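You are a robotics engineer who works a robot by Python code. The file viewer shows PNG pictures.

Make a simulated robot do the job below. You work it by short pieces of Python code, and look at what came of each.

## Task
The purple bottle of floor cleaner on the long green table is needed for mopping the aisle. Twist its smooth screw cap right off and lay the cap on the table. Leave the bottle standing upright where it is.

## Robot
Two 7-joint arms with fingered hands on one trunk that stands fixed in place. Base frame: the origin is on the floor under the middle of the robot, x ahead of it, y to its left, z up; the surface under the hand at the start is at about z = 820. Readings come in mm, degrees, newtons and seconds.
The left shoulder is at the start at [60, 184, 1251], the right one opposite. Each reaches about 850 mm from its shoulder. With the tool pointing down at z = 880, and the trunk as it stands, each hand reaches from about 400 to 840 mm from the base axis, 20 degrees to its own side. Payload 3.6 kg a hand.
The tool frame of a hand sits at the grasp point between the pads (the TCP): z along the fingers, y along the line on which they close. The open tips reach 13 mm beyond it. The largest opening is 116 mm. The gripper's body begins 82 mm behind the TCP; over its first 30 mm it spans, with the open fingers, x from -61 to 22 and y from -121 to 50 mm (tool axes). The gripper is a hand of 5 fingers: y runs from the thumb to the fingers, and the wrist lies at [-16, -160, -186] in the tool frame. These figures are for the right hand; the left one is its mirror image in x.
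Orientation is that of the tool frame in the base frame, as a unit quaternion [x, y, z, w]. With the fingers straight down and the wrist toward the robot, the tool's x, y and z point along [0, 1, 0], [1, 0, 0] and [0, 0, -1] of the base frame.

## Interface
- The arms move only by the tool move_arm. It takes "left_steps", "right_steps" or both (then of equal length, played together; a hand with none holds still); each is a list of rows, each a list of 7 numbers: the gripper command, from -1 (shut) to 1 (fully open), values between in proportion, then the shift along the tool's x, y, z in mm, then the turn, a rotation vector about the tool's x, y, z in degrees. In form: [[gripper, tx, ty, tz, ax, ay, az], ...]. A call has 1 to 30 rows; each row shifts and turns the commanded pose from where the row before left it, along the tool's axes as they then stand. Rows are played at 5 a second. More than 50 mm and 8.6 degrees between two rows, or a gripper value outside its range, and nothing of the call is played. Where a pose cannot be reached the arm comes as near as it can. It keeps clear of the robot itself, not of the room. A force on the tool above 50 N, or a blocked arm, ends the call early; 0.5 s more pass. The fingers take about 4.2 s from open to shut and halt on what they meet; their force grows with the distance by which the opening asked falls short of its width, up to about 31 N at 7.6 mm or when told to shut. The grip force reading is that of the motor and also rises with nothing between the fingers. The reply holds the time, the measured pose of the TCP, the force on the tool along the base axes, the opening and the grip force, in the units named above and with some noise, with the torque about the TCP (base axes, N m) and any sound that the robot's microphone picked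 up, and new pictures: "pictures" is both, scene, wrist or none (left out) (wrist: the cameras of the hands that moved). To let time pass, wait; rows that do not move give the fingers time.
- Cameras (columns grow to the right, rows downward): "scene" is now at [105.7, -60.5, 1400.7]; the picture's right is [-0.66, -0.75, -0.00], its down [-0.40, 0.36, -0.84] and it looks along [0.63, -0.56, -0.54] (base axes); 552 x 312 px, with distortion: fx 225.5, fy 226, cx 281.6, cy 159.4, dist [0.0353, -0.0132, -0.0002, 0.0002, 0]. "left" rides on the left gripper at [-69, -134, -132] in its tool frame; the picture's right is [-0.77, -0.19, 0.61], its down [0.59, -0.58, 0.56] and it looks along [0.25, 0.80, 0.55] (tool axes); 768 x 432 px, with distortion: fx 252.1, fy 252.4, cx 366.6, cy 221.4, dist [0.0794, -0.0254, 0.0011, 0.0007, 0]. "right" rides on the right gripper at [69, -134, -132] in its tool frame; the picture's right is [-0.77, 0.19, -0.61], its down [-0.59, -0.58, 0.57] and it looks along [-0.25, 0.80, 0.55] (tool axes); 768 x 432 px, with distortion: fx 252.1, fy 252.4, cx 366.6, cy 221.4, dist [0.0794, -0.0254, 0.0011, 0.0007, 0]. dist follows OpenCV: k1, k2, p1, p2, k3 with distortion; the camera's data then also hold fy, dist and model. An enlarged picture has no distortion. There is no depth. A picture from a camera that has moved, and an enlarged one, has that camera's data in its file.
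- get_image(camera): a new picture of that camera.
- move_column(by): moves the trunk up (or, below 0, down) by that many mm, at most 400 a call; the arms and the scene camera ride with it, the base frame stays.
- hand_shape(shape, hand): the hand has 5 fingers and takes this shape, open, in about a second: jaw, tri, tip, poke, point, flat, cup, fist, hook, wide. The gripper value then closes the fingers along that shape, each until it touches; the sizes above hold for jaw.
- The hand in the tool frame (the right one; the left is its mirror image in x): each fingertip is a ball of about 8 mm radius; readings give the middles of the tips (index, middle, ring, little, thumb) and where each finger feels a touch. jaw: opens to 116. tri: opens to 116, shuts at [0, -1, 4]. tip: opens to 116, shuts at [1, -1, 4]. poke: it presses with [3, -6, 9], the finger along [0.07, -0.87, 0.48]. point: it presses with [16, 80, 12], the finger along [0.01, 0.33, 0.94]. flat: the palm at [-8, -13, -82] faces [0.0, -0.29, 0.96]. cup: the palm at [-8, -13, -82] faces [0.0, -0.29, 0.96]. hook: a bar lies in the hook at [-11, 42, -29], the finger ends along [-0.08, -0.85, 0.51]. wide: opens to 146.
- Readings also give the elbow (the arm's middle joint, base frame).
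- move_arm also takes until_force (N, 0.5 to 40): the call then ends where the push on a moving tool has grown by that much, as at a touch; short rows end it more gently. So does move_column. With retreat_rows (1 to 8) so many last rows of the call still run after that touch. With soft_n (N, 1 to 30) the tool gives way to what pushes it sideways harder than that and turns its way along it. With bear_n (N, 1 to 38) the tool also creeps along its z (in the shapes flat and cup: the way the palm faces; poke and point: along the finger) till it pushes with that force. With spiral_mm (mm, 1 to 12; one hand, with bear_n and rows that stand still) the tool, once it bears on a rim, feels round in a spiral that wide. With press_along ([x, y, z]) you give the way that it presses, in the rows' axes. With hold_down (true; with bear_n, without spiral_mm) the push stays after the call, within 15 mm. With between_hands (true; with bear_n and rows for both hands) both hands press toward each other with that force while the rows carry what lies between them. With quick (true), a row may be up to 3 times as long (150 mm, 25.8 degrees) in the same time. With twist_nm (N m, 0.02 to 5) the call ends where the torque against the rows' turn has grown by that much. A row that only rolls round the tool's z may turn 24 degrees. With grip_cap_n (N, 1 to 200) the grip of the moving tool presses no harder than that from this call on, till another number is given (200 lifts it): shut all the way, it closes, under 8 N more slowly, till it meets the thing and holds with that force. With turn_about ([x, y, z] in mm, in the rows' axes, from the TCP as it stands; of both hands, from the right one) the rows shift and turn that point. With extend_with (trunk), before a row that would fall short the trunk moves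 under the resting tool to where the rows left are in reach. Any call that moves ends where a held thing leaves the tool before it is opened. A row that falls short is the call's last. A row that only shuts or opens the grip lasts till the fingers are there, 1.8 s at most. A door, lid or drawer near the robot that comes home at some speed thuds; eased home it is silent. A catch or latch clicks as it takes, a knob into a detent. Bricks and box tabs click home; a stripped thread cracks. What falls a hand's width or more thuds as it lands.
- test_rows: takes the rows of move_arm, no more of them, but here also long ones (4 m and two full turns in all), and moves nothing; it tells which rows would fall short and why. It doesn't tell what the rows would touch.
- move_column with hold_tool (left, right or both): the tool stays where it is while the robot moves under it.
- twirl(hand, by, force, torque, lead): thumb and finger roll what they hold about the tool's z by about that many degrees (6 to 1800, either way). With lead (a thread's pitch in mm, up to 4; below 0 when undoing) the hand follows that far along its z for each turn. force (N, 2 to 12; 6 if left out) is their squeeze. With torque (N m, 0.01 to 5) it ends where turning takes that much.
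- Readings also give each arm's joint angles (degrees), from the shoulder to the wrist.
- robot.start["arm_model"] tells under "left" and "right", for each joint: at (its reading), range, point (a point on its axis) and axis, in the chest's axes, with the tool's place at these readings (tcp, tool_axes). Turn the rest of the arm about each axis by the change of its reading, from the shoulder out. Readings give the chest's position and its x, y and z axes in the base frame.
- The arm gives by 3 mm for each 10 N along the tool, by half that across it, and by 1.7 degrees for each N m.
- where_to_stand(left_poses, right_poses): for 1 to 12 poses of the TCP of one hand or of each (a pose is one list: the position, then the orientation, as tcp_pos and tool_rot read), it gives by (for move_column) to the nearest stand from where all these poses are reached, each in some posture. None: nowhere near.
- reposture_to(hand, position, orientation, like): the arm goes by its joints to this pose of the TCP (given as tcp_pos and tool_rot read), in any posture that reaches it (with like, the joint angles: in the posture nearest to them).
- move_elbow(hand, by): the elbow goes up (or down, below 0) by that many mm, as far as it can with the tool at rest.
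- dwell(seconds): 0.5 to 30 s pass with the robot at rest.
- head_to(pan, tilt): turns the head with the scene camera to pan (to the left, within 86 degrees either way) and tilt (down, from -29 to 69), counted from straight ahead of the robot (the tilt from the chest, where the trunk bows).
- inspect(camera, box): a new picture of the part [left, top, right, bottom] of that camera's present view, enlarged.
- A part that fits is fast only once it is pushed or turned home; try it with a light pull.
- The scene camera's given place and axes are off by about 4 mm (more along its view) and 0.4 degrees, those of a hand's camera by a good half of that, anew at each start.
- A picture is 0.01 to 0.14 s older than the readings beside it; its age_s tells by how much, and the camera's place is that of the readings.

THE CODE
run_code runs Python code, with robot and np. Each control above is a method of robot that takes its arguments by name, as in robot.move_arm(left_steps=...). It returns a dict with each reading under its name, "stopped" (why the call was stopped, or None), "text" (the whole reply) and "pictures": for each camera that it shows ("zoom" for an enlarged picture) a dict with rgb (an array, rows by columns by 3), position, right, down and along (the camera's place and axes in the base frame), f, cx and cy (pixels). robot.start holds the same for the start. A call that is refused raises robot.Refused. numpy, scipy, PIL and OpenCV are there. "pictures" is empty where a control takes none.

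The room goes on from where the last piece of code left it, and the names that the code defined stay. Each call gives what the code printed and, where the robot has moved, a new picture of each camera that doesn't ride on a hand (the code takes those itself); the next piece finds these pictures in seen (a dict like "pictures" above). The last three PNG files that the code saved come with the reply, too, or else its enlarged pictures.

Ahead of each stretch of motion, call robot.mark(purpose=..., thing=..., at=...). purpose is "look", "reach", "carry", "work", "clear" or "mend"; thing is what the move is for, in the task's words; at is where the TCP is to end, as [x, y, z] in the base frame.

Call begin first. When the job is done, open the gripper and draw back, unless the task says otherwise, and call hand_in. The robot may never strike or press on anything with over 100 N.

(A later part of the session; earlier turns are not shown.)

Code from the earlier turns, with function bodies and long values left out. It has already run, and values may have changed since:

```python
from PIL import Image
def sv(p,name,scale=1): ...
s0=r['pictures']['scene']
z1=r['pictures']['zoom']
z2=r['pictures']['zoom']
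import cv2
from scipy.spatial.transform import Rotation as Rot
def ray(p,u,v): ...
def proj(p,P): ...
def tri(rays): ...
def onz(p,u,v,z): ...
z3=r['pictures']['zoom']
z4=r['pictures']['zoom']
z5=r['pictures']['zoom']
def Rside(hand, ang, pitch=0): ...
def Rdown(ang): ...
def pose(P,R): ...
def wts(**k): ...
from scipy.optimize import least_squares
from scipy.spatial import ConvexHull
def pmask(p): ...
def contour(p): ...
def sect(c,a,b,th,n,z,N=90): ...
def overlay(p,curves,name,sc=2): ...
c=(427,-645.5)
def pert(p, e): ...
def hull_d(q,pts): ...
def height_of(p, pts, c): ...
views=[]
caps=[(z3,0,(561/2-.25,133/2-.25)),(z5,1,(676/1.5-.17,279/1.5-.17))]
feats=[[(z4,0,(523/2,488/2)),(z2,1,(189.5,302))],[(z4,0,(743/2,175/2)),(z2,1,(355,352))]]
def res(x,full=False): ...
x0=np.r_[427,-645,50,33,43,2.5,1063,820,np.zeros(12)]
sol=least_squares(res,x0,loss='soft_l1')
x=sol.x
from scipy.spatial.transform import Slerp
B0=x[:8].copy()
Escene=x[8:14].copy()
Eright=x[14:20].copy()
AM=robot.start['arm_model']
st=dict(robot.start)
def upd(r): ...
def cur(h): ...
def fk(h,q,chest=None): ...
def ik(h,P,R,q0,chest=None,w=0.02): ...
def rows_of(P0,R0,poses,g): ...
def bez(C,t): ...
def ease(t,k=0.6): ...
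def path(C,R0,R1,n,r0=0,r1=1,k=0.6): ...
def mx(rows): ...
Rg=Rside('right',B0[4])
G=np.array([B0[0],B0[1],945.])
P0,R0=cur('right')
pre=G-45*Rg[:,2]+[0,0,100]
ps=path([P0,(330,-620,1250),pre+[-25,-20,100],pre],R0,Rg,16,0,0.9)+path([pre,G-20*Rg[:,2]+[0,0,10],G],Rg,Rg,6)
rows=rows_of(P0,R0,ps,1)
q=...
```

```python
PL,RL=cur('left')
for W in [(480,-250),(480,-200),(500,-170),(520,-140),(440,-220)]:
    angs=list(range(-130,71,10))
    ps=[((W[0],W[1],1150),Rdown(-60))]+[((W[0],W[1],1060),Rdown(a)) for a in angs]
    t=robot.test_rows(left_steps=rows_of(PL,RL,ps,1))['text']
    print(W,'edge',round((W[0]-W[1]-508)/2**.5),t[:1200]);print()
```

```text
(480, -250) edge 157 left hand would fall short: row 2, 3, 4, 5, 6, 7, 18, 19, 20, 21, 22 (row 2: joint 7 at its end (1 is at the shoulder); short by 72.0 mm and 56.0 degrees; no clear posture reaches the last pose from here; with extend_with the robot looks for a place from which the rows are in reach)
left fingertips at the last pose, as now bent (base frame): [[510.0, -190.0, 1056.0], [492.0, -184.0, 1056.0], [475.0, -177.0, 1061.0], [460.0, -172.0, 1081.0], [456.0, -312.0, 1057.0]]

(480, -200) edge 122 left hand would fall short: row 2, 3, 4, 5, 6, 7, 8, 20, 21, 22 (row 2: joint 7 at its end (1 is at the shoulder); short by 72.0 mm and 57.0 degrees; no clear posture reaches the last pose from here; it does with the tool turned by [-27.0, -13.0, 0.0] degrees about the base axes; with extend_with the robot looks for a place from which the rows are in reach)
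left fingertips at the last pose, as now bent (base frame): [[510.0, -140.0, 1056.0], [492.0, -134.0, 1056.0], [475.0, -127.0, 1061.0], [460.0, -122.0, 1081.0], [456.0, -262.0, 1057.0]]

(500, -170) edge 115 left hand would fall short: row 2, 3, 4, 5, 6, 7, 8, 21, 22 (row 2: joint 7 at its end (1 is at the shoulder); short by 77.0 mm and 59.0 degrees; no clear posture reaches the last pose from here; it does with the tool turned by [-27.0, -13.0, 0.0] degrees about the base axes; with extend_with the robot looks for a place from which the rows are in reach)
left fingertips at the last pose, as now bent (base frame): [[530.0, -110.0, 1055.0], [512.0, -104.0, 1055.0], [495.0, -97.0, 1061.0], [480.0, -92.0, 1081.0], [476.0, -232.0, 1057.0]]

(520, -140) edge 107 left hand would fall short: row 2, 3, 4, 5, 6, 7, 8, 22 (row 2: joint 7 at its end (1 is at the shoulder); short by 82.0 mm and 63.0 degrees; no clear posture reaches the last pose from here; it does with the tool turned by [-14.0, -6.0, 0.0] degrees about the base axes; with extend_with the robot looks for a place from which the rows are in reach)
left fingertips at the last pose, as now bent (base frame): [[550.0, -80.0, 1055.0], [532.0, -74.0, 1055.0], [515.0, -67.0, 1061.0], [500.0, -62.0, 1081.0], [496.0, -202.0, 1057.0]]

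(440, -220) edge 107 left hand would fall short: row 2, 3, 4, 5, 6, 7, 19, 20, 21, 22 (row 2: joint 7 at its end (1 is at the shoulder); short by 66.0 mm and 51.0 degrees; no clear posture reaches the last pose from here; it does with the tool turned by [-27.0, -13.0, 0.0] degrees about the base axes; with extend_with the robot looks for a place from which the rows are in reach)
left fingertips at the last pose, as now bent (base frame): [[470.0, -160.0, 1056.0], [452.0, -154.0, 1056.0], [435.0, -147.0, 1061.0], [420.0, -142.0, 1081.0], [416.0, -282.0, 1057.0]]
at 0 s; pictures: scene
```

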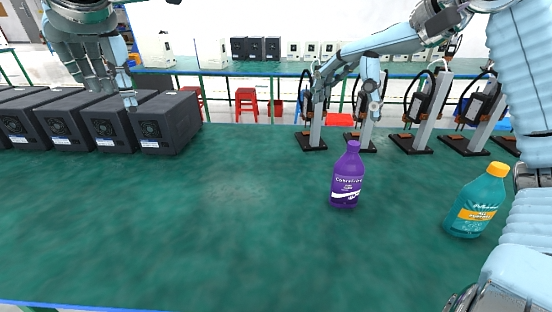

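```python
for W in [(490,-200),(520,-150)]:
    print(W)
    q=np.array(st['left_joint angles'])
    for P,R in path([PL,(W[0],W[1],1060)],RL,Rdown(0),8): q,e=ik('left',P,R,q)
    qq=q.copy()
    for seq in (range(0,-131,-15),range(15,80,15)):
        q=qq.copy()
        for a in seq:
            q,e=ik('left',np.array([*W,1060]),Rdown(a),q); pts=fk('left',q)[2]; print(a,q.round(),round(e,1),pts[3].round(),pts[5].round())
    for a0 in (-60,-70,-80,-90,-100):
        ps=path([PL,(W[0],W[1],1200),(W[0],W[1],1060)],RL,Rdown(a0),20)
        print(a0,robot.test_rows(left_steps=rows_of(PL,RL,ps,1))['text'].split('\n')[0])
```

```text
(490, -200)
0 [ 108.   11.  -84.   93. -125.   89.  -73.] 0.0 [ 356.   98. 1305.] [ 330. -184. 1246.]
-15 [ 106.   19.  -84.  100. -129.   78.  -83.] 0.0 [ 365.  139. 1307.] [ 339. -143. 1246.]
-30 [ 104.   25.  -85.  104. -130.   65.  -95.] 0.0 [ 369.  177. 1306.] [ 359. -106. 1246.]
-45 [ 103.   31.  -85.  103. -126.   50. -112.] 0.0 [ 368.  207. 1305.] [ 388.  -75. 1246.]
-60 [ 101.   34.  -86.   99. -111.   37. -138.] 0.0 [ 367.  225. 1302.] [ 424.  -53. 1246.]
-75 [  98.   34.  -82.   93.  -90.   34. -171.] 6.6 [ 369.  232. 1283.] [ 455.  -42. 1245.]
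-90 [ 106.   35.  -95.   98.  -90.   20. -171.] 48.3 [ 361.  226. 1327.] [ 436.  -38. 1235.]
-105 [ 127.   11. -142.   63. -137.  -56. -106.] 0.0 [ 329.   87. 1378.] [ 547.  -49. 1246.]
-120 [ 118.    5. -144.   41. -143.  -76. -106.] 0.0 [ 341.   67. 1324.] [ 584.  -69. 1246.]
15 [ 110.    4.  -83.   82. -121.   99.  -66.] 0.0 [ 343.   59. 1298.] [ 331. -226. 1246.]
30 [ 111.   -4.  -82.   67. -118.  106.  -61.] 0.0 [ 324.   20. 1287.] [ 343. -266. 1246.]
45 [ 112.  -14.  -81.   46. -115.  111.  -59.] 0.0 [ 294.  -23. 1273.] [ 365. -302. 1246.]
60 [ 117.  -22.  -90.   27. -101.  110.  -57.] 11.7 [ 260.  -56. 1269.] [ 387. -315. 1250.]
75 [117. -22. -90.  23. -96. 113. -47.] 34.6 [ 260.  -55. 1269.] [ 402. -307. 1257.]
-60 every row is in reach
-70 every row is in reach
-80 left hand would fall short: row 18, 19, 20 (row 18: joint 7 at its end (1 is at the shoulder); short by 4.0 mm and 1.0 degrees; another posture of the arm reaches the last pose; with extend_with the robot looks for a place from which the rows are in reach)
-90 left hand would fall short: row 16, 17, 18, 19, 20 (row 16: joint 7 at its end (1 is at the shoulder); short by 9.0 mm and 3.0 degrees; another posture of the arm reaches the last pose; with extend_with the robot looks for a place from which the rows are in reach)
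-100 left hand would fall short: row 14, 15, 16, 17, 18, 19, 20 (row 14: joint 7 at its end (1 is at the shoulder); short by 6.0 mm and 2.0 degrees; another posture of the arm reaches the last pose; with extend_with the robot looks for a place from which the rows are in reach)
(520, -150)
0 [ 105.   20.  -84.   98. -128.   87.  -76.] 0.0 [ 367.  150. 1303.] [ 360. -134. 1246.]
-15 [ 103.   28.  -84.  104. -130.   75.  -87.] 0.0 [ 369.  191. 1303.] [ 369.  -93. 1246.]
-30 [ 101.   34.  -85.  106. -130.   61. -101.] 0.0 [ 367.  227. 1302.] [ 389.  -56. 1246.]
-45 [ 100.   39.  -86.  104. -122.   45. -119.] 0.0 [ 362.  253. 1302.] [ 418.  -25. 1246.]
-60 [  97.   41.  -84.   99. -103.   35. -151.] 0.0 [ 361.  267. 1291.] [ 454.   -3. 1246.]
-75 [  99.   41.  -87.   97.  -90.   30. -171.] 21.1 [ 359.  268. 1297.] [ 464.    4. 1243.]
-90 [ 111.   41. -106.  101.  -90.   11. -171.] 61.5 [ 348.  251. 1354.] [ 447.    9. 1229.]
-105 [ 124.   15. -146.   60. -138.  -62. -108.] 0.0 [ 340.  111. 1370.] [5.770e+02 1.000e+00 1.246e+03]
-120 [ 114.    8. -146.   34. -145.  -82. -107.] 0.0 [ 353.   91. 1307.] [ 614.  -19. 1246.]
15 [ 106.   13.  -83.   89. -124.   97.  -68.] 0.0 [ 360.  109. 1298.] [ 361. -176. 1246.]
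30 [ 107.    5.  -83.   76. -120.  105.  -61.] 0.0 [ 349.   69. 1289.] [ 373. -216. 1246.]
45 [ 108.   -3.  -82.   59. -117.  111.  -57.] 0.0 [ 330.   28. 1277.] [ 395. -252. 1246.]
60 [ 110.  -15.  -82.   33. -115.  114.  -59.] 0.0 [ 294.  -24. 1262.] [ 426. -281. 1246.]
75 [ 113.  -22.  -89.   15. -104.  114.  -56.] 18.4 [ 266.  -51. 1254.] [ 443. -280. 1251.]
-60 every row is in reach
-70 left hand would fall short: row 20 (row 20: joint 7 at its end (1 is at the shoulder); short by 5.0 mm and 2.0 degrees; another posture of the arm reaches the last pose; with extend_with the robot looks for a place from which the rows are in reach)
-80 left hand would fall short: row 17, 18, 19, 20 (row 17: joint 7 at its end (1 is at the shoulder); short by 11.0 mm and 3.0 degrees; another posture of the arm reaches the last pose; with extend_with the robot looks for a place from which the rows are in reach)
-90 left hand would fall short: row 15, 16, 17, 18, 19, 20 (row 15: joint 7 at its end (1 is at the shoulder); short by 12.0 mm and 4.0 degrees; another posture of the arm reaches the last pose; with extend_with the robot looks for a place from which the rows are in reach)
-100 left hand would fall short: row 13, 14, 15, 16, 17, 18, 19, 20 (row 13: joint 7 at its end (1 is at the shoulder); short by 5.0 mm and 2.0 degrees; another posture of the arm reaches the last pose; with extend_with the robot looks for a place from which the rows are in reach)
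at 0 s; pictures: scene
```

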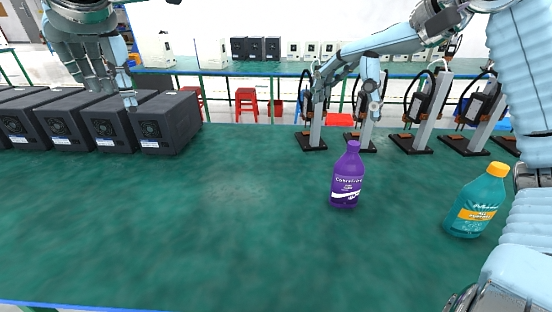

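```python
from scipy.spatial import cKDTree
def bottle_pts(c,th,z0=820,a=49.5,b=32.6):
    L=[sect(c,a,b,th,2.6,z0+z) for z in range(0,166,5)]
    for z in range(170,226,5):
        t=(z-165)/60; L.append(sect(c,a+(17-a)*t**1.2,b+(17-b)*t**1.2,th,2.6-0.6*t,z0+z))
    L+=[sect(c,19.6,19.6,0,2,z0+z) for z in range(225,251,5)]+[sect(c,r,r,0,2,z0+250) for r in (5,10,15)]
    return np.vstack(L)
def seg(*P): return np.vstack([np.linspace(a,b,6) for a,b in zip(P[:-1],P[1:])])
HP=np.vstack([seg([9,66,5],[9,76,-20],[9,66,-48],[9,35,-80]),seg([-10,66,4],[-10,76,-20],[-10,66,-48],[-10,35,-80]),seg([-28,67,0],[-30,76,-25],[-30,66,-50],[-30,30,-82]),seg([-44,66,-20],[-50,66,-45],[-52,25,-85],[-52,-80,-110]),seg([0,-67,4],[0,-80,-35],[0,-75,-80],[0,-13,-90])])
def clear(ps,T): return [round(T.query(P+HP@R.T)[0].min()-9) for P,R in ps]
T=cKDTree(bottle_pts(B0[:2],B0[4]))
P0,R0=cur('right')
pre=G-45*Rg[:,2]+[0,0,95]
ps=path([P0,(330,-620,1250),pre+[-20,-20,100],pre],R0,Rg,16,0,0.9)
print(clear(ps,T),clear(path([pre,G-20*Rg[:,2]+[0,0,10],G],Rg,Rg,6),T))
rows=rows_of(P0,R0,ps,1); print(mx(rows))
if min(clear(ps,T))>20:
    robot.mark(purpose='reach',thing='purple bottle of floor cleaner',at=[float(v) for v in G])
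    r=upd(robot.move_arm(right_steps=rows,pictures='wrist')); print(r['text'])
    r1=r['pictures']['right']; sv(r1,'r.png',1.5)
```

```text
[220, 204, 186, 168, 150, 133, 115, 95, 77, 63, 55, 50, 50, 47, 42, 38] [31, 26, 25, 25, 25, 24]
(np.float64(29.8), np.float64(8.2))
clock: 3.9
left_tcp_pos: [587.5, -113.1, 1284.4]
left_tool_rot: [0.707, 0.707, 0.001, 0.0]
left_ft_force: [0.8, -0.2, 0.1]
left_ft_torque: [0.0, 0.04, 0.0]
left_finger_gap: 115.8
left_gripper_force: 0.1
left_shape: jaw
left_fingertips: [[-8.9, 66.0, 4.9], [9.8, 65.9, 5.1], [27.7, 65.8, 0.3], [43.5, 65.6, -20.0], [0.3, -67.6, 4.1]]
left_joint angles: [120.4, 28.9, -71.6, 75.1, -109.6, 87.5, -107.8]
left_elbow: [333.6, 167.4, 1398.6]
right_tcp_pos: [392.3, -672.0, 1039.8]
right_tool_rot: [0.651, 0.275, 0.651, -0.276]
right_ft_force: [0.0, -0.1, 0.9]
right_ft_torque: [-0.01, 0.01, -0.02]
right_finger_gap: 115.8
right_gripper_force: 0.0
right_shape: jaw
right_fingertips: [[9.7, 65.5, 5.1], [-9.4, 65.7, 4.7], [-28.4, 66.1, 0.3], [-44.4, 66.0, -19.8], [0.2, -67.9, 3.4]]
right_joint angles: [8.8, 39.9, 75.8, 60.1, 91.8, -73.8, 10.3]
right_elbow: [76.7, -411.4, 1003.3]
right joints allow a turn about the tool's z of: [70.0, -20.0]
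trunk travel left (down, up): [-417.0, 345.0]
chest position: [20.4, 0.2, 1224.8]
chest axes: [[0.9976, 0.0, -0.0686], [0.0, 1.0, 0.0004], [0.0686, -0.0004, 0.9976]]
head pan, tilt: [-41.5, 32.5]
at 4 s; pictures: scene, r.png
```

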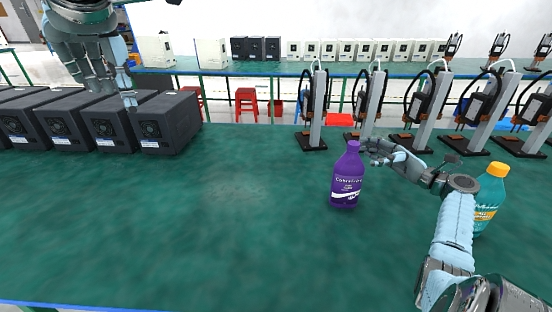

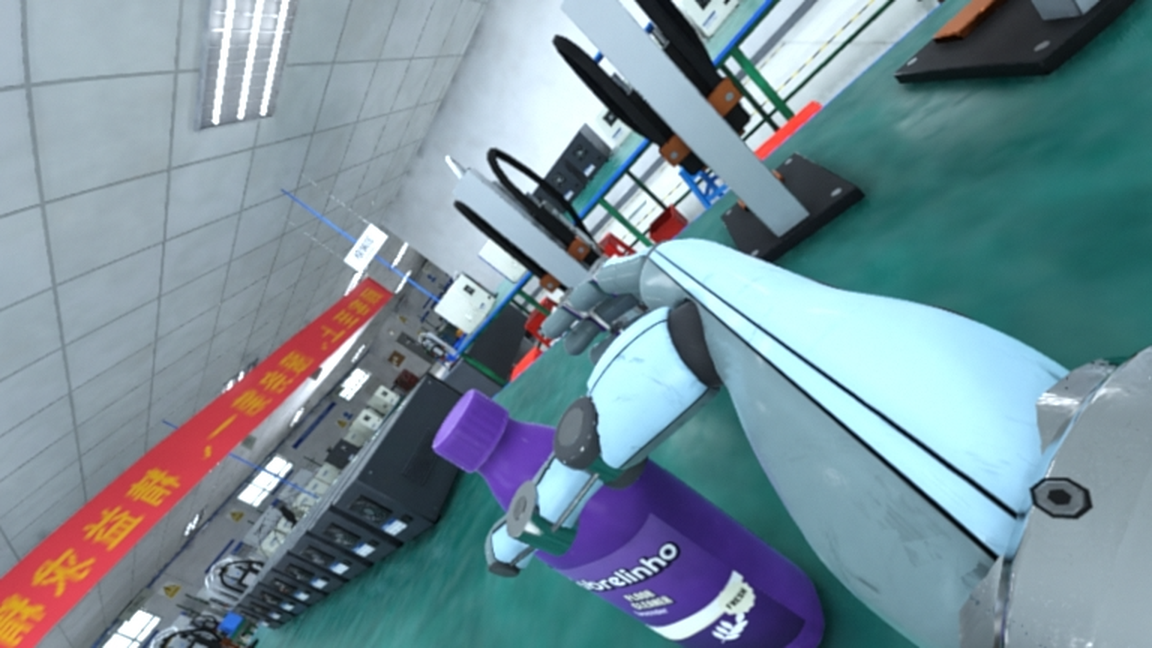

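```python
r=robot.inspect(camera='right',box=[275,250,355,325]); z6=r['pictures']['zoom']
r=robot.inspect(camera='right',box=[340,295,565,432]); z7=r['pictures']['zoom']
def model_curves(x): return [sect(x[:2],*x[2:6],z) for z in (x[7]+6,950,975)]+[sect(x[:2],19.5,19.5,0,2,z) for z in (x[6]-1,x[6]-25)]
overlay(pert(z6,Eright),model_curves(B0),'o1.png',1.5);overlay(pert(z7,Eright),model_curves(B0),'o2.png',1.5)
r=robot.inspect(camera='scene',box=[320,125,420,185]); z8=r['pictures']['zoom']
P,R=cur('right'); tips=P+np.array(st['right_fingertips'])@R.T
overlay(pert(z8,Escene),model_curves(B0)+[t+8*np.array([np.cos(a)*z8['right']+np.sin(a)*z8['down'] for a in np.linspace(0,6.28,20)]) for t in tips],'o3.png',2)
```

```text
at 4 s; pictures: o1.png, o2.png, o3.png
```

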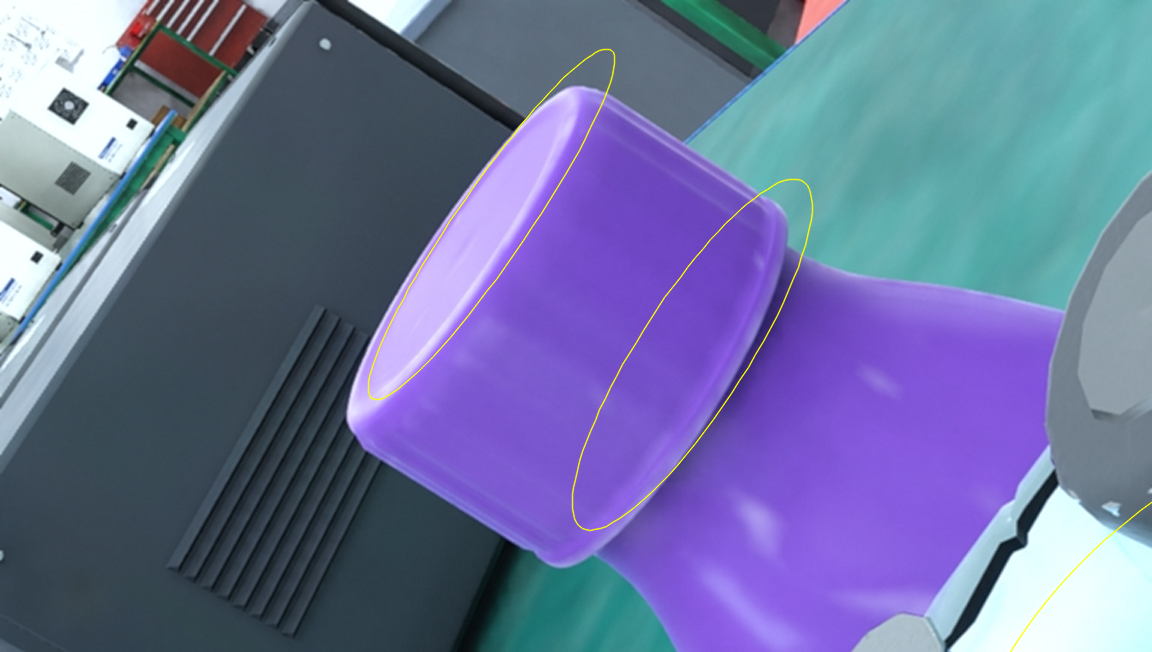

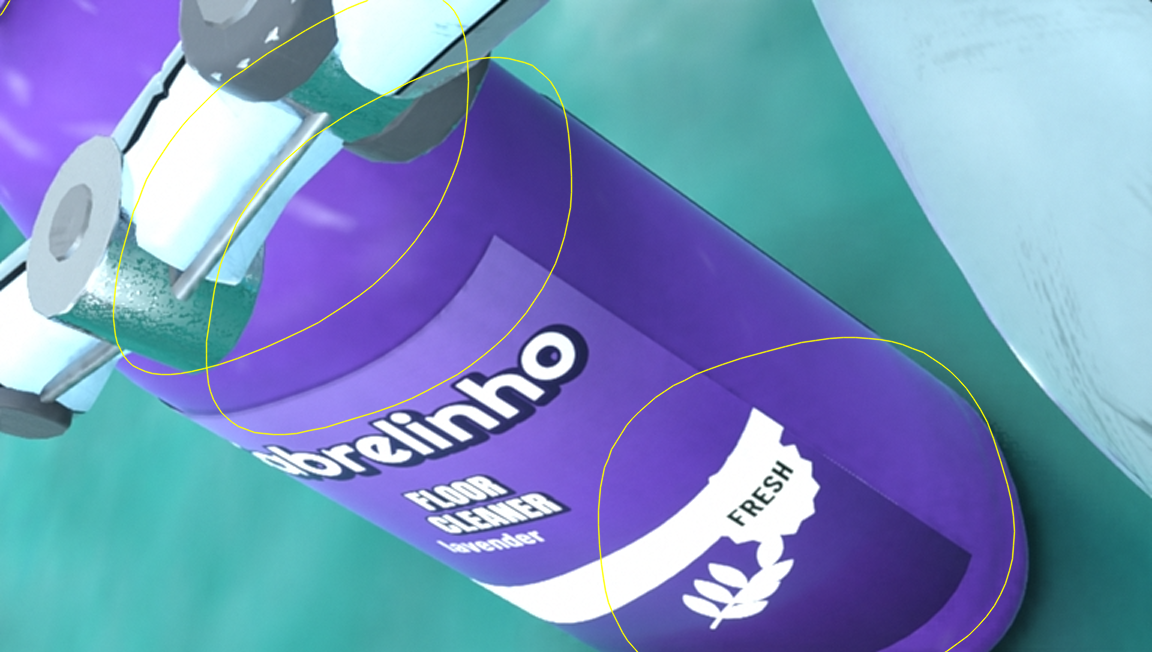

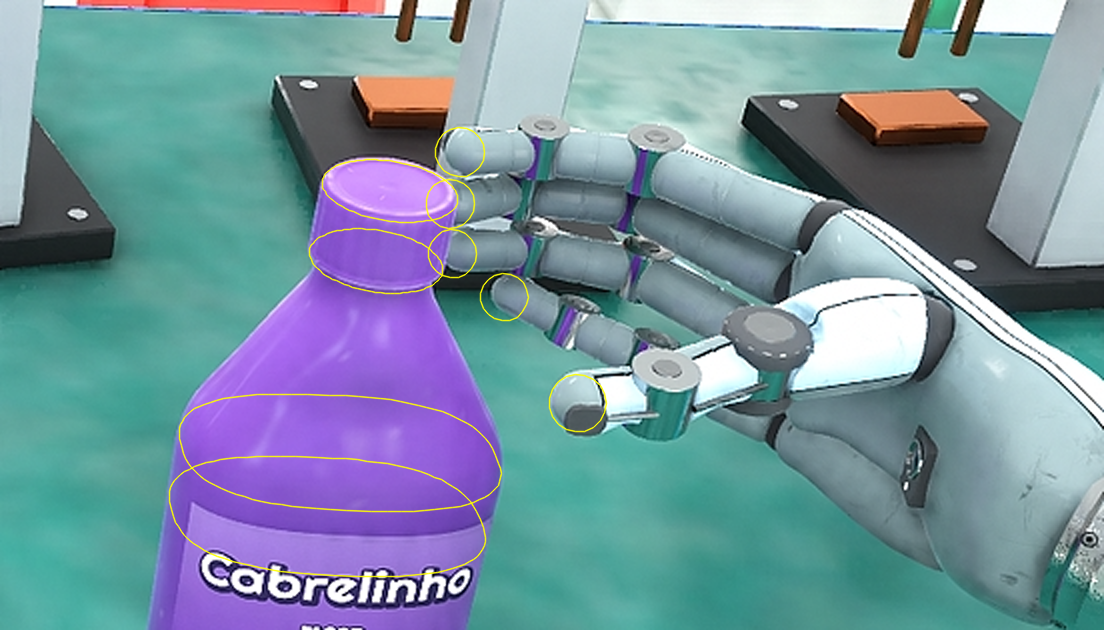

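```python
def S(pts,sc): return (np.array(pts,float)+.5)/sc-.5
views=[views[0],
 (z2,1,S([(343,230),(300,248),(262,269),(236,304),(228,350),(235,410),(255,475),(285,553),(315,593),(345,605),(420,588),(500,567),(570,549)],1.5)),
 (z7,1,S([(500,64),(600,132),(700,204),(800,277),(900,349),(960,397),(1010,470),(1028,550),(1015,625),(130,380),(200,422),(300,481),(400,540),(500,598),(580,645)],1.5))]
caps=caps[:2]+[(z6,1,S((468,252),1.5))]
capsil=[(z6,1,S([(620,103),(690,145),(755,187),(380,459),(450,501),(525,547),(500,152),(440,230),(385,318)],1.5))]
feats=[[(z4,0,(523/2,488/2)),(z2,1,(189.5,302))],[(z4,0,(743/2,175/2)),(z2,1,(355,352)),(z7,1,S((553,355),1.5))]]
tipobs=[(tips[0],S((464,151),2)),(tips[4],S((579,402),2))]
def res2(x):
    out=res(x,True)
    for p,cam,pts in capsil:
        cp=np.vstack([sect(x[:2],x[20]-1.5,x[20]-1.5,0,2,x[6]),sect(x[:2],x[20],x[20],0,2,x[6]-2),sect(x[:2],x[20],x[20],0,2,x[6]-24)])
        out.append(hull_d(proj(pert(p,x[14:20]),cp),pts)/2)
    for Pp,uv in tipobs: out.append((proj(pert(z8,x[8:14]),Pp)[0]-uv)/2.5)
    return np.concatenate(out)
sol=least_squares(res2,np.r_[B0,Escene,Eright,19.5],loss='soft_l1',x_scale=np.r_[1,1,1,1,1,.1,1,1,[.1]*3,[1]*3,[.1]*3,[1]*3,1]); print(sol.x.round(2).tolist(),sol.cost)
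print(np.sqrt(np.diag(np.linalg.inv(sol.jac.T@sol.jac))).round(2))
x=sol.x
overlay(pert(z6,x[14:20]),model_curves(x),'o1.png',1);overlay(pert(z7,x[14:20]),model_curves(x),'o2.png',1);overlay(pert(z2,x[14:20]),model_curves(x),'o3.png',1)
```

```text
[424.57, -637.46, 49.78, 31.62, 45.78, 2.64, 1070.07, 819.79, 0.09, -0.16, -0.3, -3.03, -1.54, -5.1, -0.18, -0.16, 0.1, -0.37, -0.26, 2.49, 19.76] 17.809624879944035
[1.45 0.83 0.38 0.77 0.77 0.12 0.64 1.62 0.19 0.24 0.19 3.28 2.66 4.12
 0.11 0.14 0.08 1.13 0.99 1.96 0.2 ]
at 4 s; pictures: o1.png, o2.png, o3.png
```

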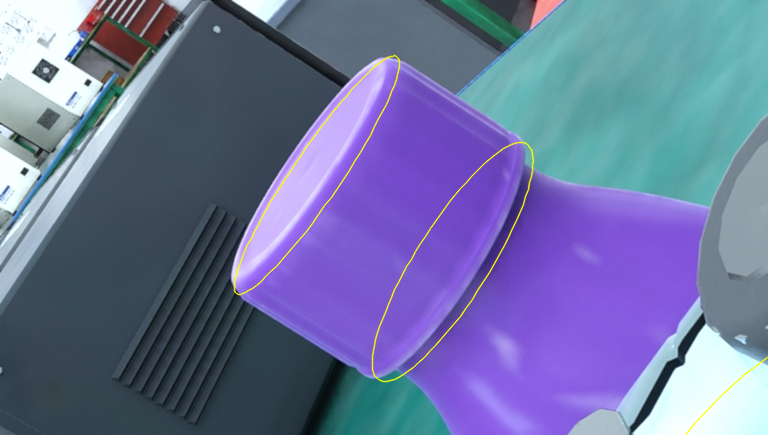

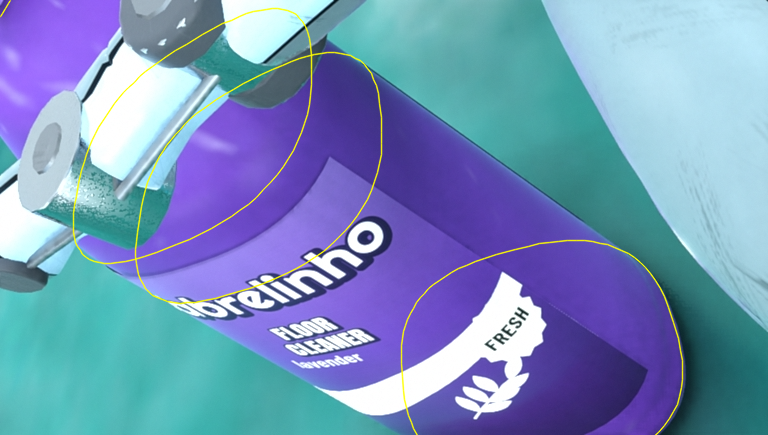

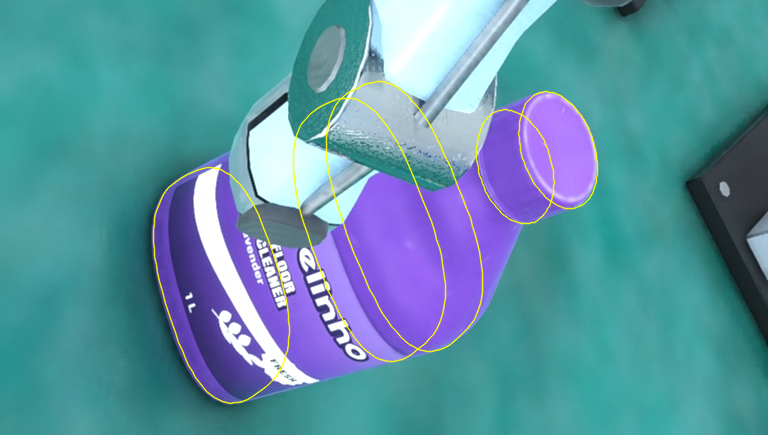

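```python
B0=x[:8].copy(); Escene=x[8:14].copy(); Eright=x[14:20].copy()
Rg_old=Rg; Rg=Rside('right',B0[4]); G=np.array([B0[0],B0[1],948.])-2*Rg[:,2]+1*Rg[:,1]
ps=path([pre,G-18*Rg[:,2]+[0,0,15],G],Rg_old,Rg,7)
rows=rows_of(pre,Rg_old,ps,np.linspace(1,0.45,8)[1:])+[[-1,0,0,0,0,0,0]]*2
robot.mark(purpose='reach',thing='purple bottle of floor cleaner',at=[float(v) for v in G])
r=upd(robot.move_arm(right_steps=rows,pictures='wrist'))
def show(r,hs=('left','right')):
    print('stopped:',r['stopped'])
    for l in r['text'].split('\n'):
        if l.startswith(('chest axes','trunk','head')): continue
        if l.startswith('left') and 'left' not in hs: continue
        if l.startswith('right') and 'right' not in hs: continue
        print(l)
show(r,['right'])
r2=r['pictures']['right']
overlay(pert(r2,Eright),model_curves(B0),'o1.png',1.5)
z8=robot.inspect(camera='scene',box=[305,130,400,215])['pictures']['zoom'];overlay(pert(z8,Escene),model_curves(B0),'o2.png',2)
```

```text
stopped: None
clock: 6.8
right_tcp_pos: [422.6, -638.3, 948.1]
right_tool_rot: [0.652, 0.275, 0.651, -0.274]
right_ft_force: [-1.0, 1.0, 1.9]
right_mean force: [-1.37, 0.79, 1.86]
right_ft_torque: [-0.04, 0.01, -0.04]
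right_finger_gap: 65.3
right_gripper_force: 31.1
right_shape: jaw
right_fingertips: [[8.1, 40.3, 5.9], [-9.5, 39.6, 4.0], [-27.1, 39.7, -0.4], [-44.4, 38.2, -15.9], [0.0, -38.2, 6.0]]
right_touch: [[7.7, 34.1, 5.5], [-10.5, 34.5, 3.6], [-26.6, 34.3, 0.5], [-44.0, 32.6, -16.4], [1.9, -24.3, -12.8]]
right_joint angles: [12.4, 33.8, 74.7, 50.8, 92.3, -71.5, -4.9]
right_elbow: [99.3, -387.8, 983.6]
right joints allow a turn about the tool's z of: [70.0, -10.0]
chest position: [20.2, 0.4, 1224.8]
at 7 s; pictures: scene, o1.png, o2.png
```

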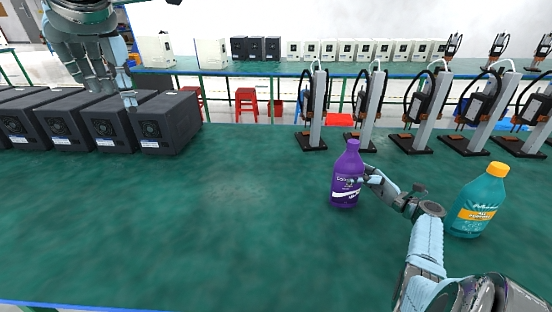

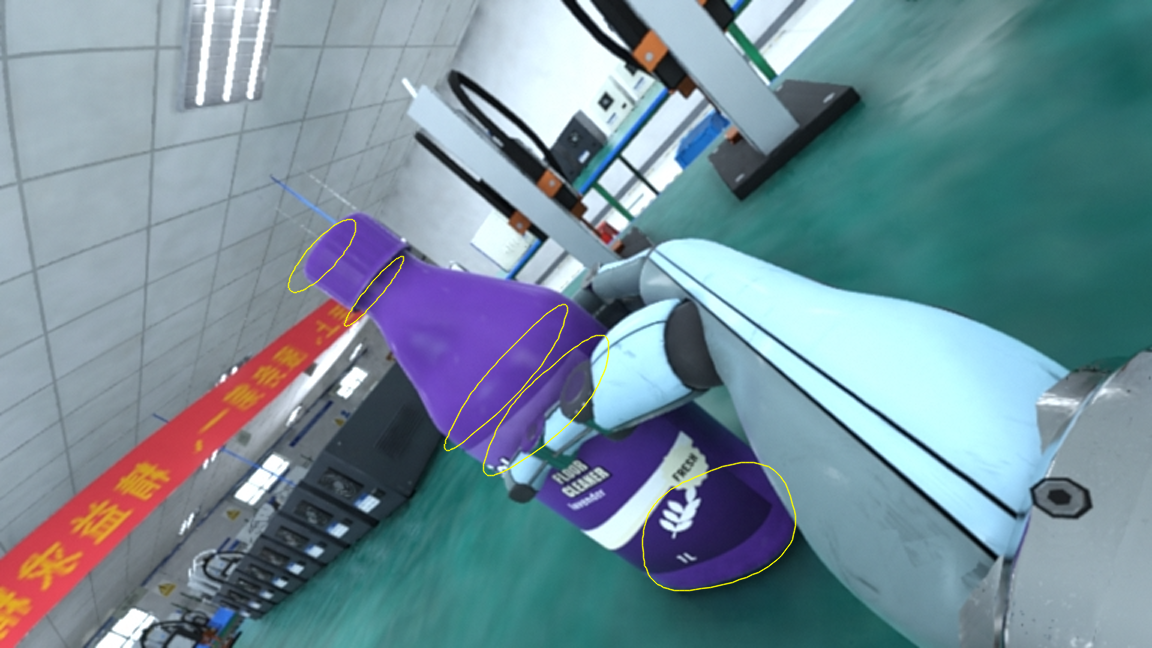

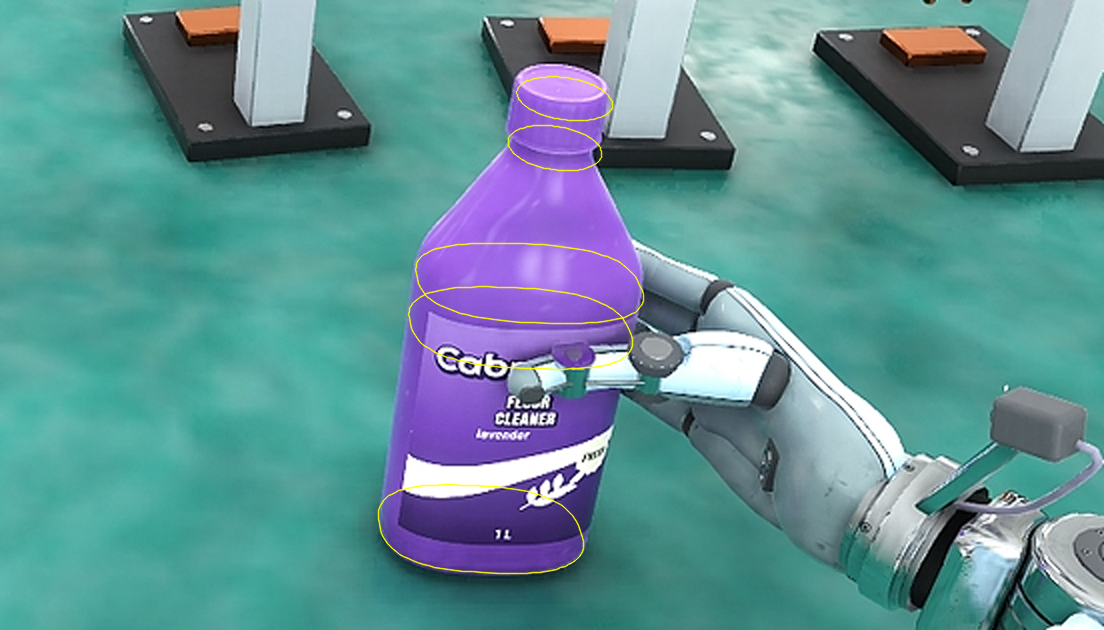

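```python
from scipy.ndimage import map_coordinates, gaussian_filter
a_,b_,n_=B0[2],B0[3],B0[5]
BODY=np.vstack([sect((0,0),a_-4,b_-4,0,n_,0),sect((0,0),a_-1.2,b_-1.2,0,n_,2),sect((0,0),a_,b_,0,n_,6),sect((0,0),a_,b_,0,n_,150)])
CAP=np.vstack([sect((0,0),18.2,18.2,0,2,250.2),sect((0,0),19.7,19.7,0,2,248.2),sect((0,0),19.8,19.8,0,2,227)])
def sil(p,M,P,R,skipz,step=10):
    q=proj(p,P+M@R.T); h=ConvexHull(q); v=h.vertices; out=[]; acc=0
    for i,j in zip(v,np.roll(v,-1)):
        if M[i,2]==skipz and M[j,2]==skipz: continue
        d=q[j]-q[i]; L=np.linalg.norm(d); d/=L; nrm=np.array([d[1],-d[0]])
        while acc<L: out.append((q[i]+d*acc,nrm)); acc+=step
        acc-=L
    return out
def edges(p,samples,rng):
    a=p['rgb'].astype(float); F=gaussian_filter(np.clip((a[...,2]-a[...,1])/(a[...,2]+20),0,0.3),0.8); H,W=F.shape; pts=[]
    t=np.arange(-rng-5,rng+5.1,0.5)
    for q,nrm in samples:
        s=q+t[:,None]*nrm
        if s[:,0].min()<0 or s[:,1].min()<0 or s[:,0].max()>W-1 or s[:,1].max()>H-1: continue
        f=map_coordinates(F,[s[:,1],s[:,0]],order=1)
        k=np.where((f[:-1]>0.14)&(f[1:]<=0.14))[0]; k=[i for i in k if 10<=i<len(t)-10 and f[i-10:i].max()>0.25 and f[i+2:i+10].max()<0.15]
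        if k: i=min(k,key=lambda i:abs(t[i])); pts.append(s[i])
    return np.array(pts).reshape(-1,2)
def fitpose(pics,P,R,parts=((BODY,150),(CAP,227)),sig=(10,10,10,5,5,5),rngs=(9,5,2.5)):
    xx=np.zeros(6)
    def PR(xx): return P+xx[:3],Rot.from_rotvec(np.radians(xx[3:])).as_matrix()@R
    for mm in rngs:
        obs=[]
        for p in pics:
            s=p['f']/((P+R@[0,0,150]-p['position'])@p['along'])
            for M,sk in parts: obs.append((p,M,s,edges(p,sil(p,M,*PR(xx),sk,max(3,3*s)),mm*s)))
        def f(xx):
            P1,R1=PR(xx); return np.concatenate([hull_d(proj(p,P1+M@R1.T),e)/s/0.5 for p,M,s,e in obs if len(e)]+[xx/np.array(sig)])
        so=least_squares(f,xx,loss='cauchy'); xx=so.x
    print('pts',[len(o[3]) for o in obs],'med',np.median(abs(so.fun)).round(2))
    return PR(xx)
def bcurves(P,R): return [P+C@R.T for C in [sect((0,0),a_,b_,0,n_,z) for z in (6,150)]+[sect((0,0),19.7,19.7,0,2,z) for z in (248.5,227)]]
def Rz(a): return Rot.from_euler('z',a,degrees=True).as_matrix()
def desc(P,R): print('base',P.round(1),'axis',R[:,2].round(4),'tilt',np.degrees(np.arccos(min(1,R[2,2]))).round(2),'yaw',np.degrees(np.arctan2(R[1,0],R[0,0])).round(1),'captop',(P+R[:,2]*250.2).round(1))
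zr=robot.inspect(camera='right',box=[190,130,545,405])['pictures']['zoom']
Pb0,Rb0=np.array([B0[0],B0[1],B0[7]]),Rz(B0[4])
desc(*fitpose([pert(z1,Escene),pert(z7,Eright),pert(z6,Eright)],Pb0,Rb0))
Pb,Rb=fitpose([pert(z8,Escene),pert(zr,Eright)],Pb0,Rb0); desc(Pb,Rb)
overlay(pert(zr,Eright),bcurves(Pb,Rb),'o1.png',1.5);overlay(pert(z8,Escene),bcurves(Pb,Rb),'o2.png',2)
P,R=cur('right'); inP,inR=R.T@(Pb-P),R.T@Rb; print(inP,inR.round(3))
```

```text
pts [106, 18, 77, 0, 0, 19] med 0.42
base [ 425.2 -637.5  817.4] axis [-4.2e-03  7.0e-04  1.0e+00] tilt 0.24 yaw 45.0 captop [ 424.2 -637.3 1067.6]
pts [98, 24, 71, 34] med 0.65
base [ 424.4 -638.   820.2] axis [ 0.0264 -0.0245  0.9994] tilt 2.06 yaw 47.6 captop [ 431.  -644.1 1070.3]
[-127.85928977    0.92372951    1.7137686 ] [[ 0.002  0.037  0.999]
 [-0.032 -0.999  0.037]
 [ 0.999 -0.032 -0.001]]
at 7 s; pictures: o1.png, o2.png
```

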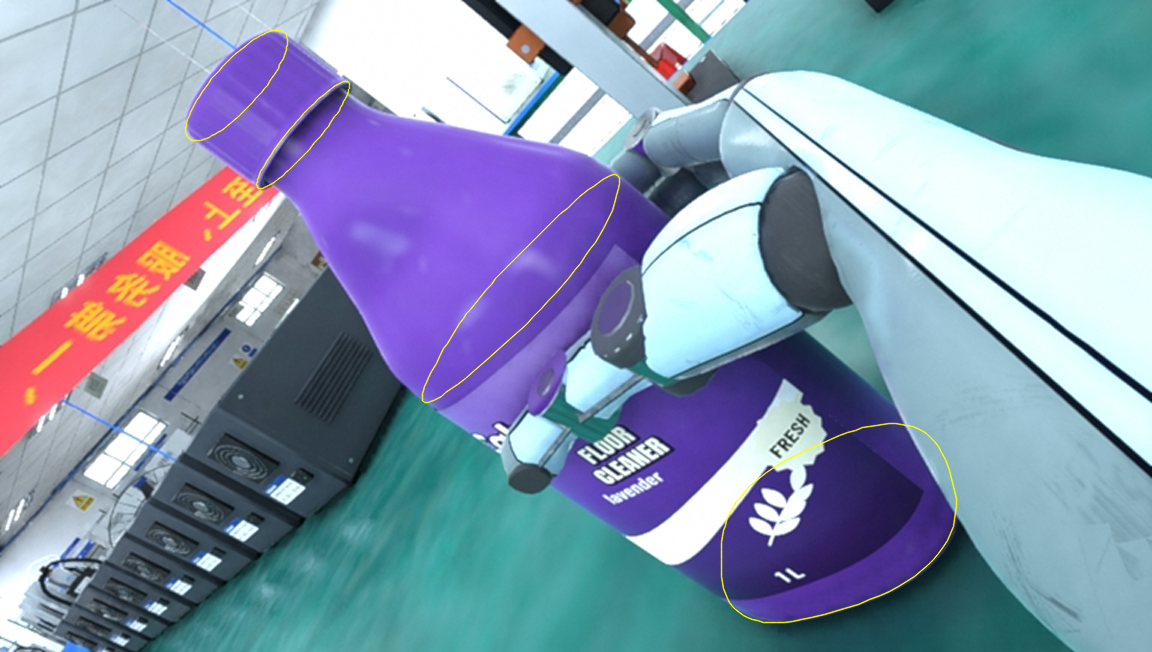

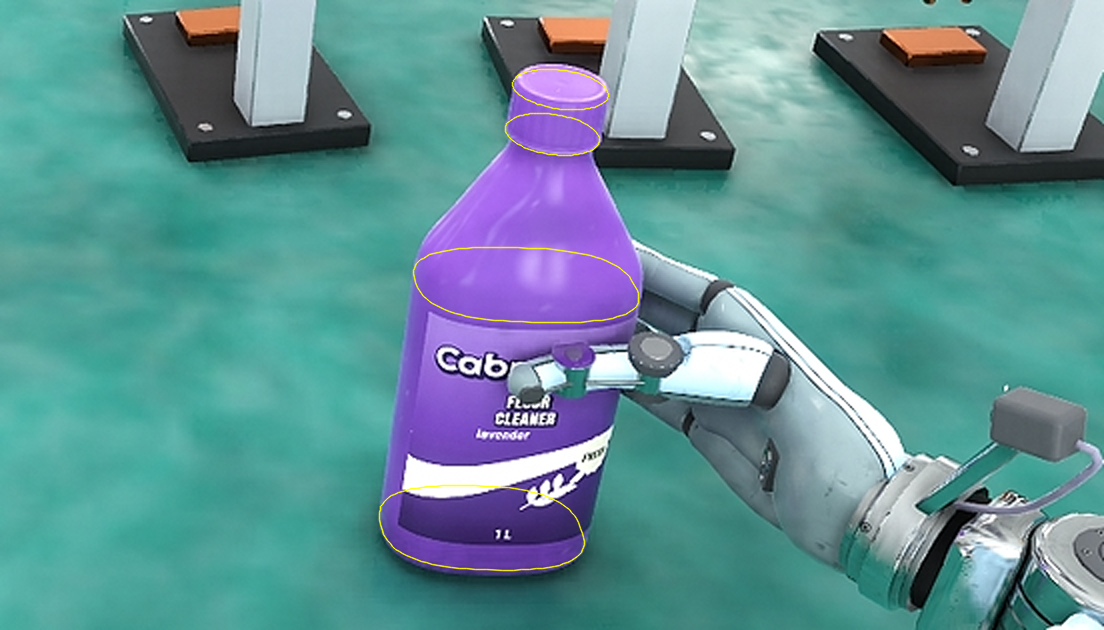

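```python
W=np.array([490.,-200.])
def hand_for(Pb,Rb): R=Rb@inR.T; return Pb-R@inP,R
PW,RW=hand_for(np.array([*W,820+16]),Rz(80))
n=22
psR=path([G,G+[0,0,75],G+[10,20,60],(G+PW)/2+[35,0,45],PW+[0,-10,40],PW],Rg,RW,n,0.1,1,k=0.85)
PL,RL=cur('left'); RL=Rdown(0)
LA=np.array([*W,1160.]); A0=-65
psL=path([PL,(520,-170,1280),LA],RL,Rdown(A0),n,k=0.85)
rowsR=rows_of(G,Rg,psR,-1); rowsL=rows_of(PL,RL,psL,np.linspace(1,0.3,n)); print(mx(rowsR),mx(rowsL))
print(np.array([p for p,_ in psR]).round())
print(robot.test_rows(left_steps=rowsL,right_steps=rowsR)['text'])
q=np.array(st['right_joint angles'])
for P,R in psR[3::3]:
    q,e=ik('right',P,R,q); pts=fk('right',q)[2]; print(P.round(),q.round(),round(e,1),pts[3].round(),pts[5].round())
```

```text
(np.float64(46.7), np.float64(2.0)) (np.float64(12.3), np.float64(3.5))
[[ 424. -640.  952.]
 [ 424. -639.  960.]
 [ 424. -638.  968.]
 [ 425. -636.  978.]
 [ 427. -631.  986.]
 [ 429. -622.  994.]
 [ 433. -608.  999.]
 [ 438. -587. 1003.]
 [ 445. -559. 1004.]
 [ 451. -525. 1005.]
 [ 459. -484. 1004.]
 [ 466. -439. 1003.]
 [ 472. -393. 1000.]
 [ 476. -348.  998.]
 [ 480. -307.  994.]
 [ 482. -272.  990.]
 [ 484. -244.  985.]
 [ 484. -224.  980.]
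 [ 484. -211.  975.]
 [ 484. -204.  970.]
 [ 484. -201.  966.]
 [ 484. -200.  964.]]
every row is in reach
left fingertips at the last pose, as now bent (base frame): [[509.0, -263.0, 1156.0], [527.0, -255.0, 1156.0], [543.0, -247.0, 1161.0], [557.0, -240.0, 1181.0], [461.0, -138.0, 1157.0]]
right fingertips at the last pose, as now bent (base frame): [[523.0, -202.0, 974.0], [524.0, -203.0, 956.0], [523.0, -209.0, 939.0], [518.0, -224.0, 922.0], [447.0, -186.0, 963.0]]
[ 425. -636.  978.] [ 12.  35.  73.  55.  92. -73.   0.] 0.0 [  98. -391.  988.] [ 182. -667.  961.]
[ 433. -608.  999.] [ 12.  33.  71.  61.  92. -75.   5.] 0.0 [  98. -384.  983.] [ 193. -658.  981.]
[ 451. -525. 1005.] [ 11.  23.  67.  79.  90. -75.  13.] 0.0 [  96. -337.  951.] [ 217. -597.  986.]
[ 472. -393. 1000.] [  9.   7.  59.  99.  85. -73.  18.] 0.0 [  88. -254.  920.] [ 246. -489.  981.]
[ 482. -272.  990.] [  8.  -6.  49. 110.  78. -71.  17.] 0.0 [  79. -177.  913.] [ 267. -390.  969.]
[ 484. -211.  975.] [  7. -12.  44. 110.  77. -72.  12.] 0.0 [  75. -148.  915.] [ 281. -348.  953.]
[ 484. -200.  964.] [  7. -10.  44. 106.  79. -74.  10.] 0.0 [  78. -155.  914.] [ 290. -350.  942.]
at 7 s; pictures: scene
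```

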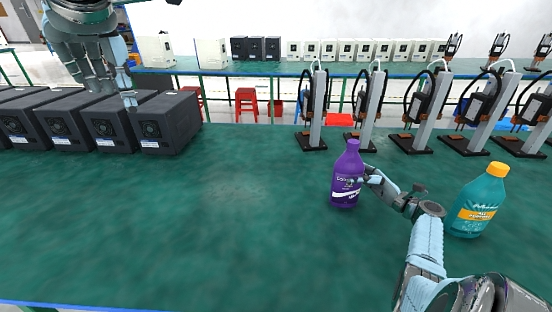

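```python
YW=92
PW,RW=hand_for(np.array([*W,820+16]),Rz(YW))
psR=path([G,G+[0,0,75],G+[10,20,60],(G+PW)/2+[35,0,45],PW+[0,-10,40],PW],Rg,RW,n,0.1,1,k=0.75)
rowsR=rows_of(G,Rg,psR,-1); print(mx(rowsR))
t=robot.test_rows(left_steps=rowsL,right_steps=rowsR)['text']; print(t)
if t.startswith('every row'):
    robot.mark(purpose='reach',thing='screw cap',at=[490.,-200.,1062.])
    r=upd(robot.hand_shape(shape='tri',hand='left'))
    robot.mark(purpose='carry',thing='purple bottle of floor cleaner',at=[float(PW[0]),float(PW[1]),948.])
    r=upd(robot.move_arm(left_steps=rowsL,right_steps=rowsR,pictures='wrist')); show(r)
    sv(r['pictures']['left'],'l.png',1.5); sv(r['pictures']['right'],'r.png',1.5)
```

```text
(np.float64(44.9), np.float64(2.7))
every row is in reach
left fingertips at the last pose, as now bent (base frame): [[509.0, -263.0, 1156.0], [527.0, -255.0, 1156.0], [543.0, -247.0, 1161.0], [557.0, -240.0, 1181.0], [461.0, -138.0, 1157.0]]
right fingertips at the last pose, as now bent (base frame): [[523.0, -195.0, 974.0], [524.0, -196.0, 956.0], [524.0, -202.0, 939.0], [523.0, -217.0, 922.0], [445.0, -195.0, 963.0]]
stopped: None
clock: 13.5
left_tcp_pos: [490.2, -199.4, 1161.7]
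left_tool_rot: [0.976, 0.219, 0.001, 0.001]
left_ft_force: [0.8, 0.0, 0.0]
left_ft_torque: [0.0, 0.0, 0.03]
left_finger_gap: 74.9
left_gripper_force: 0.1
left_shape: tri
left_fingertips: [[-9.1, 44.7, 5.2], [8.5, 45.4, 3.6], [26.6, -26.9, -50.9], [36.5, -28.6, -60.4], [0.5, -47.1, 4.4]]
left_joint angles: [97.7, 33.6, -63.6, 94.2, -97.0, 54.2, -158.8]
left_elbow: [369.8, 233.9, 1293.3]
right_tcp_pos: [483.8, -201.8, 963.9]
right_tool_rot: [0.492, 0.51, 0.509, -0.489]
right_ft_force: [-0.4, 0.0, -8.5]
right_ft_torque: [0.03, 0.02, 0.02]
right_finger_gap: 43.0
right_gripper_force: 30.9
right_shape: jaw
right_fingertips: [[8.0, 38.0, 6.3], [-9.4, 37.7, 4.7], [-27.3, 37.8, -0.5], [-44.4, 38.0, -16.9], [-0.1, -35.3, 7.3]]
right_touch: [[8.1, 34.3, 5.4], [-9.8, 32.9, 3.9], [-26.8, 31.9, -1.3], [-44.5, 32.9, -18.2], [1.9, -24.6, -12.4]]
right_joint angles: [2.1, 12.5, 24.9, 96.9, 99.1, -64.4, 8.9]
right_elbow: [57.8, -272.7, 920.3]
left joints allow a turn about the tool's z of: [0.0, -90.0]
right joints allow a turn about the tool's z of: [130.0, -60.0]
chest position: [22.0, -0.3, 1223.1]
at 13 s; pictures: scene, l.png, r.png
```

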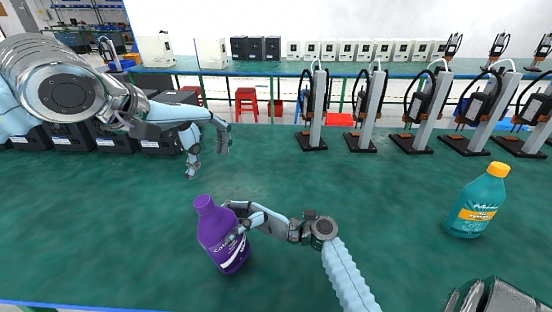

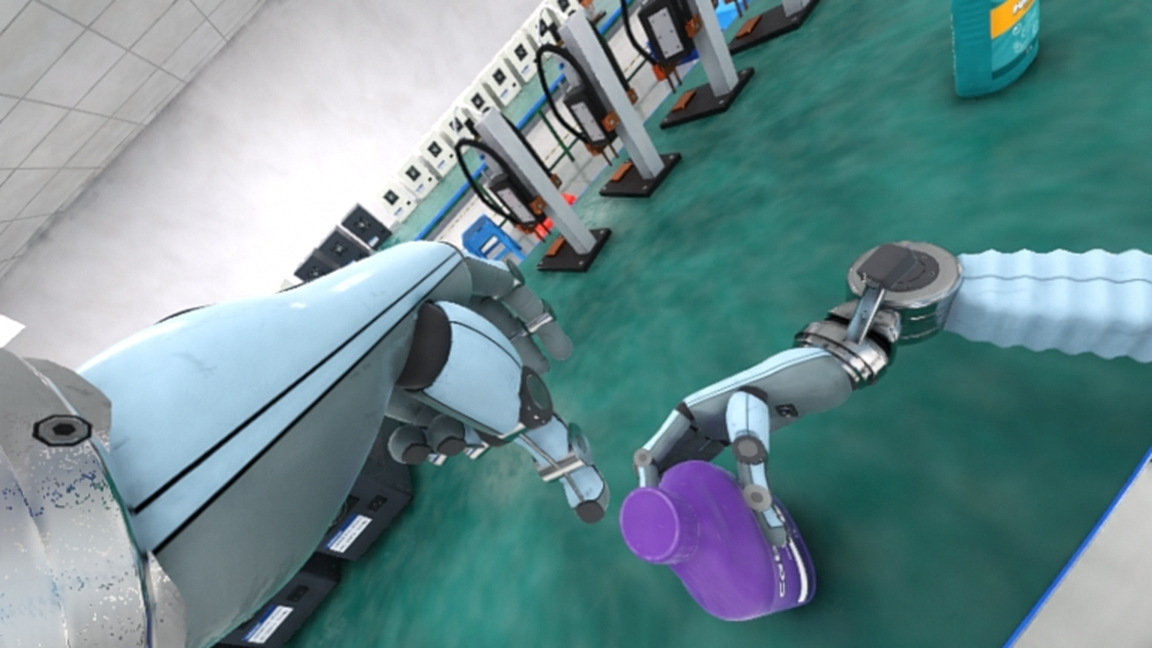

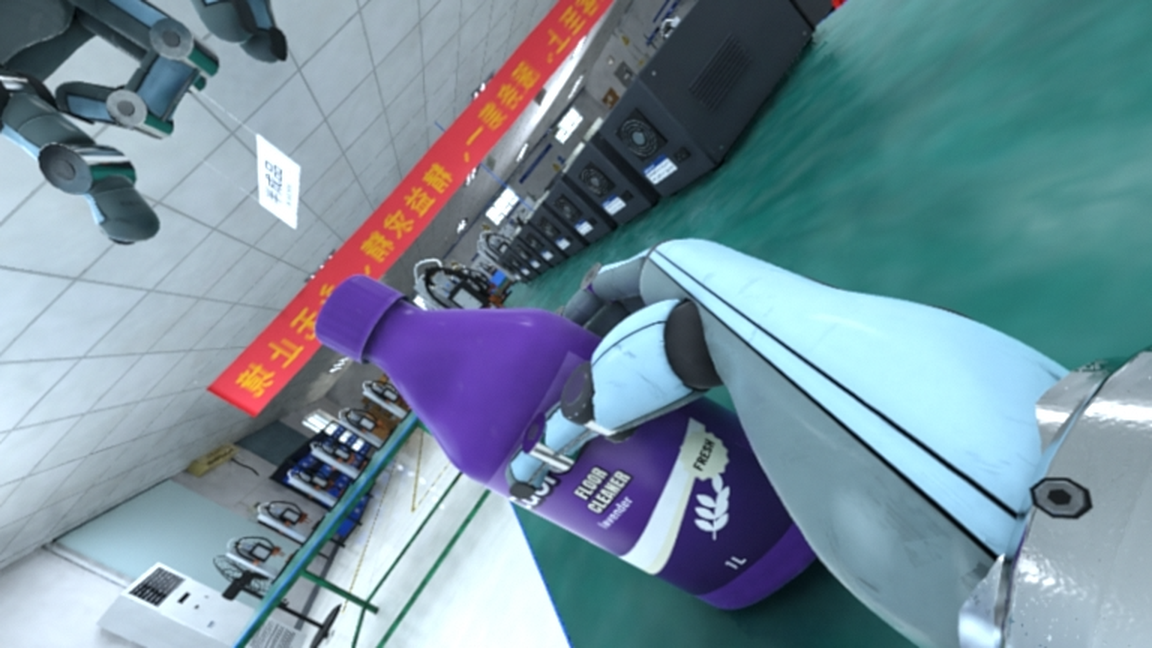

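```python
r=robot.inspect(camera='right',box=[190,150,560,420]); zr=r['pictures']['zoom']; print(r['text'])
zl=robot.inspect(camera='left',box=[395,285,565,430])['pictures']['zoom']
zs=robot.inspect(camera='scene',box=[175,185,275,285])['pictures']['zoom']
P,R=cur('right'); Pb,Rb=P+R@inP,R@inR
overlay(pert(zr,Eright),bcurves(Pb,Rb),'o1.png',1.5);overlay(zl,bcurves(Pb,Rb),'o2.png',1.5);overlay(pert(zs,Escene),bcurves(Pb,Rb),'o3.png',2)
```

```text
1.66 times; it has an f, cx and cy of its own
at 13 s; pictures: o1.png, o2.png, o3.png
```

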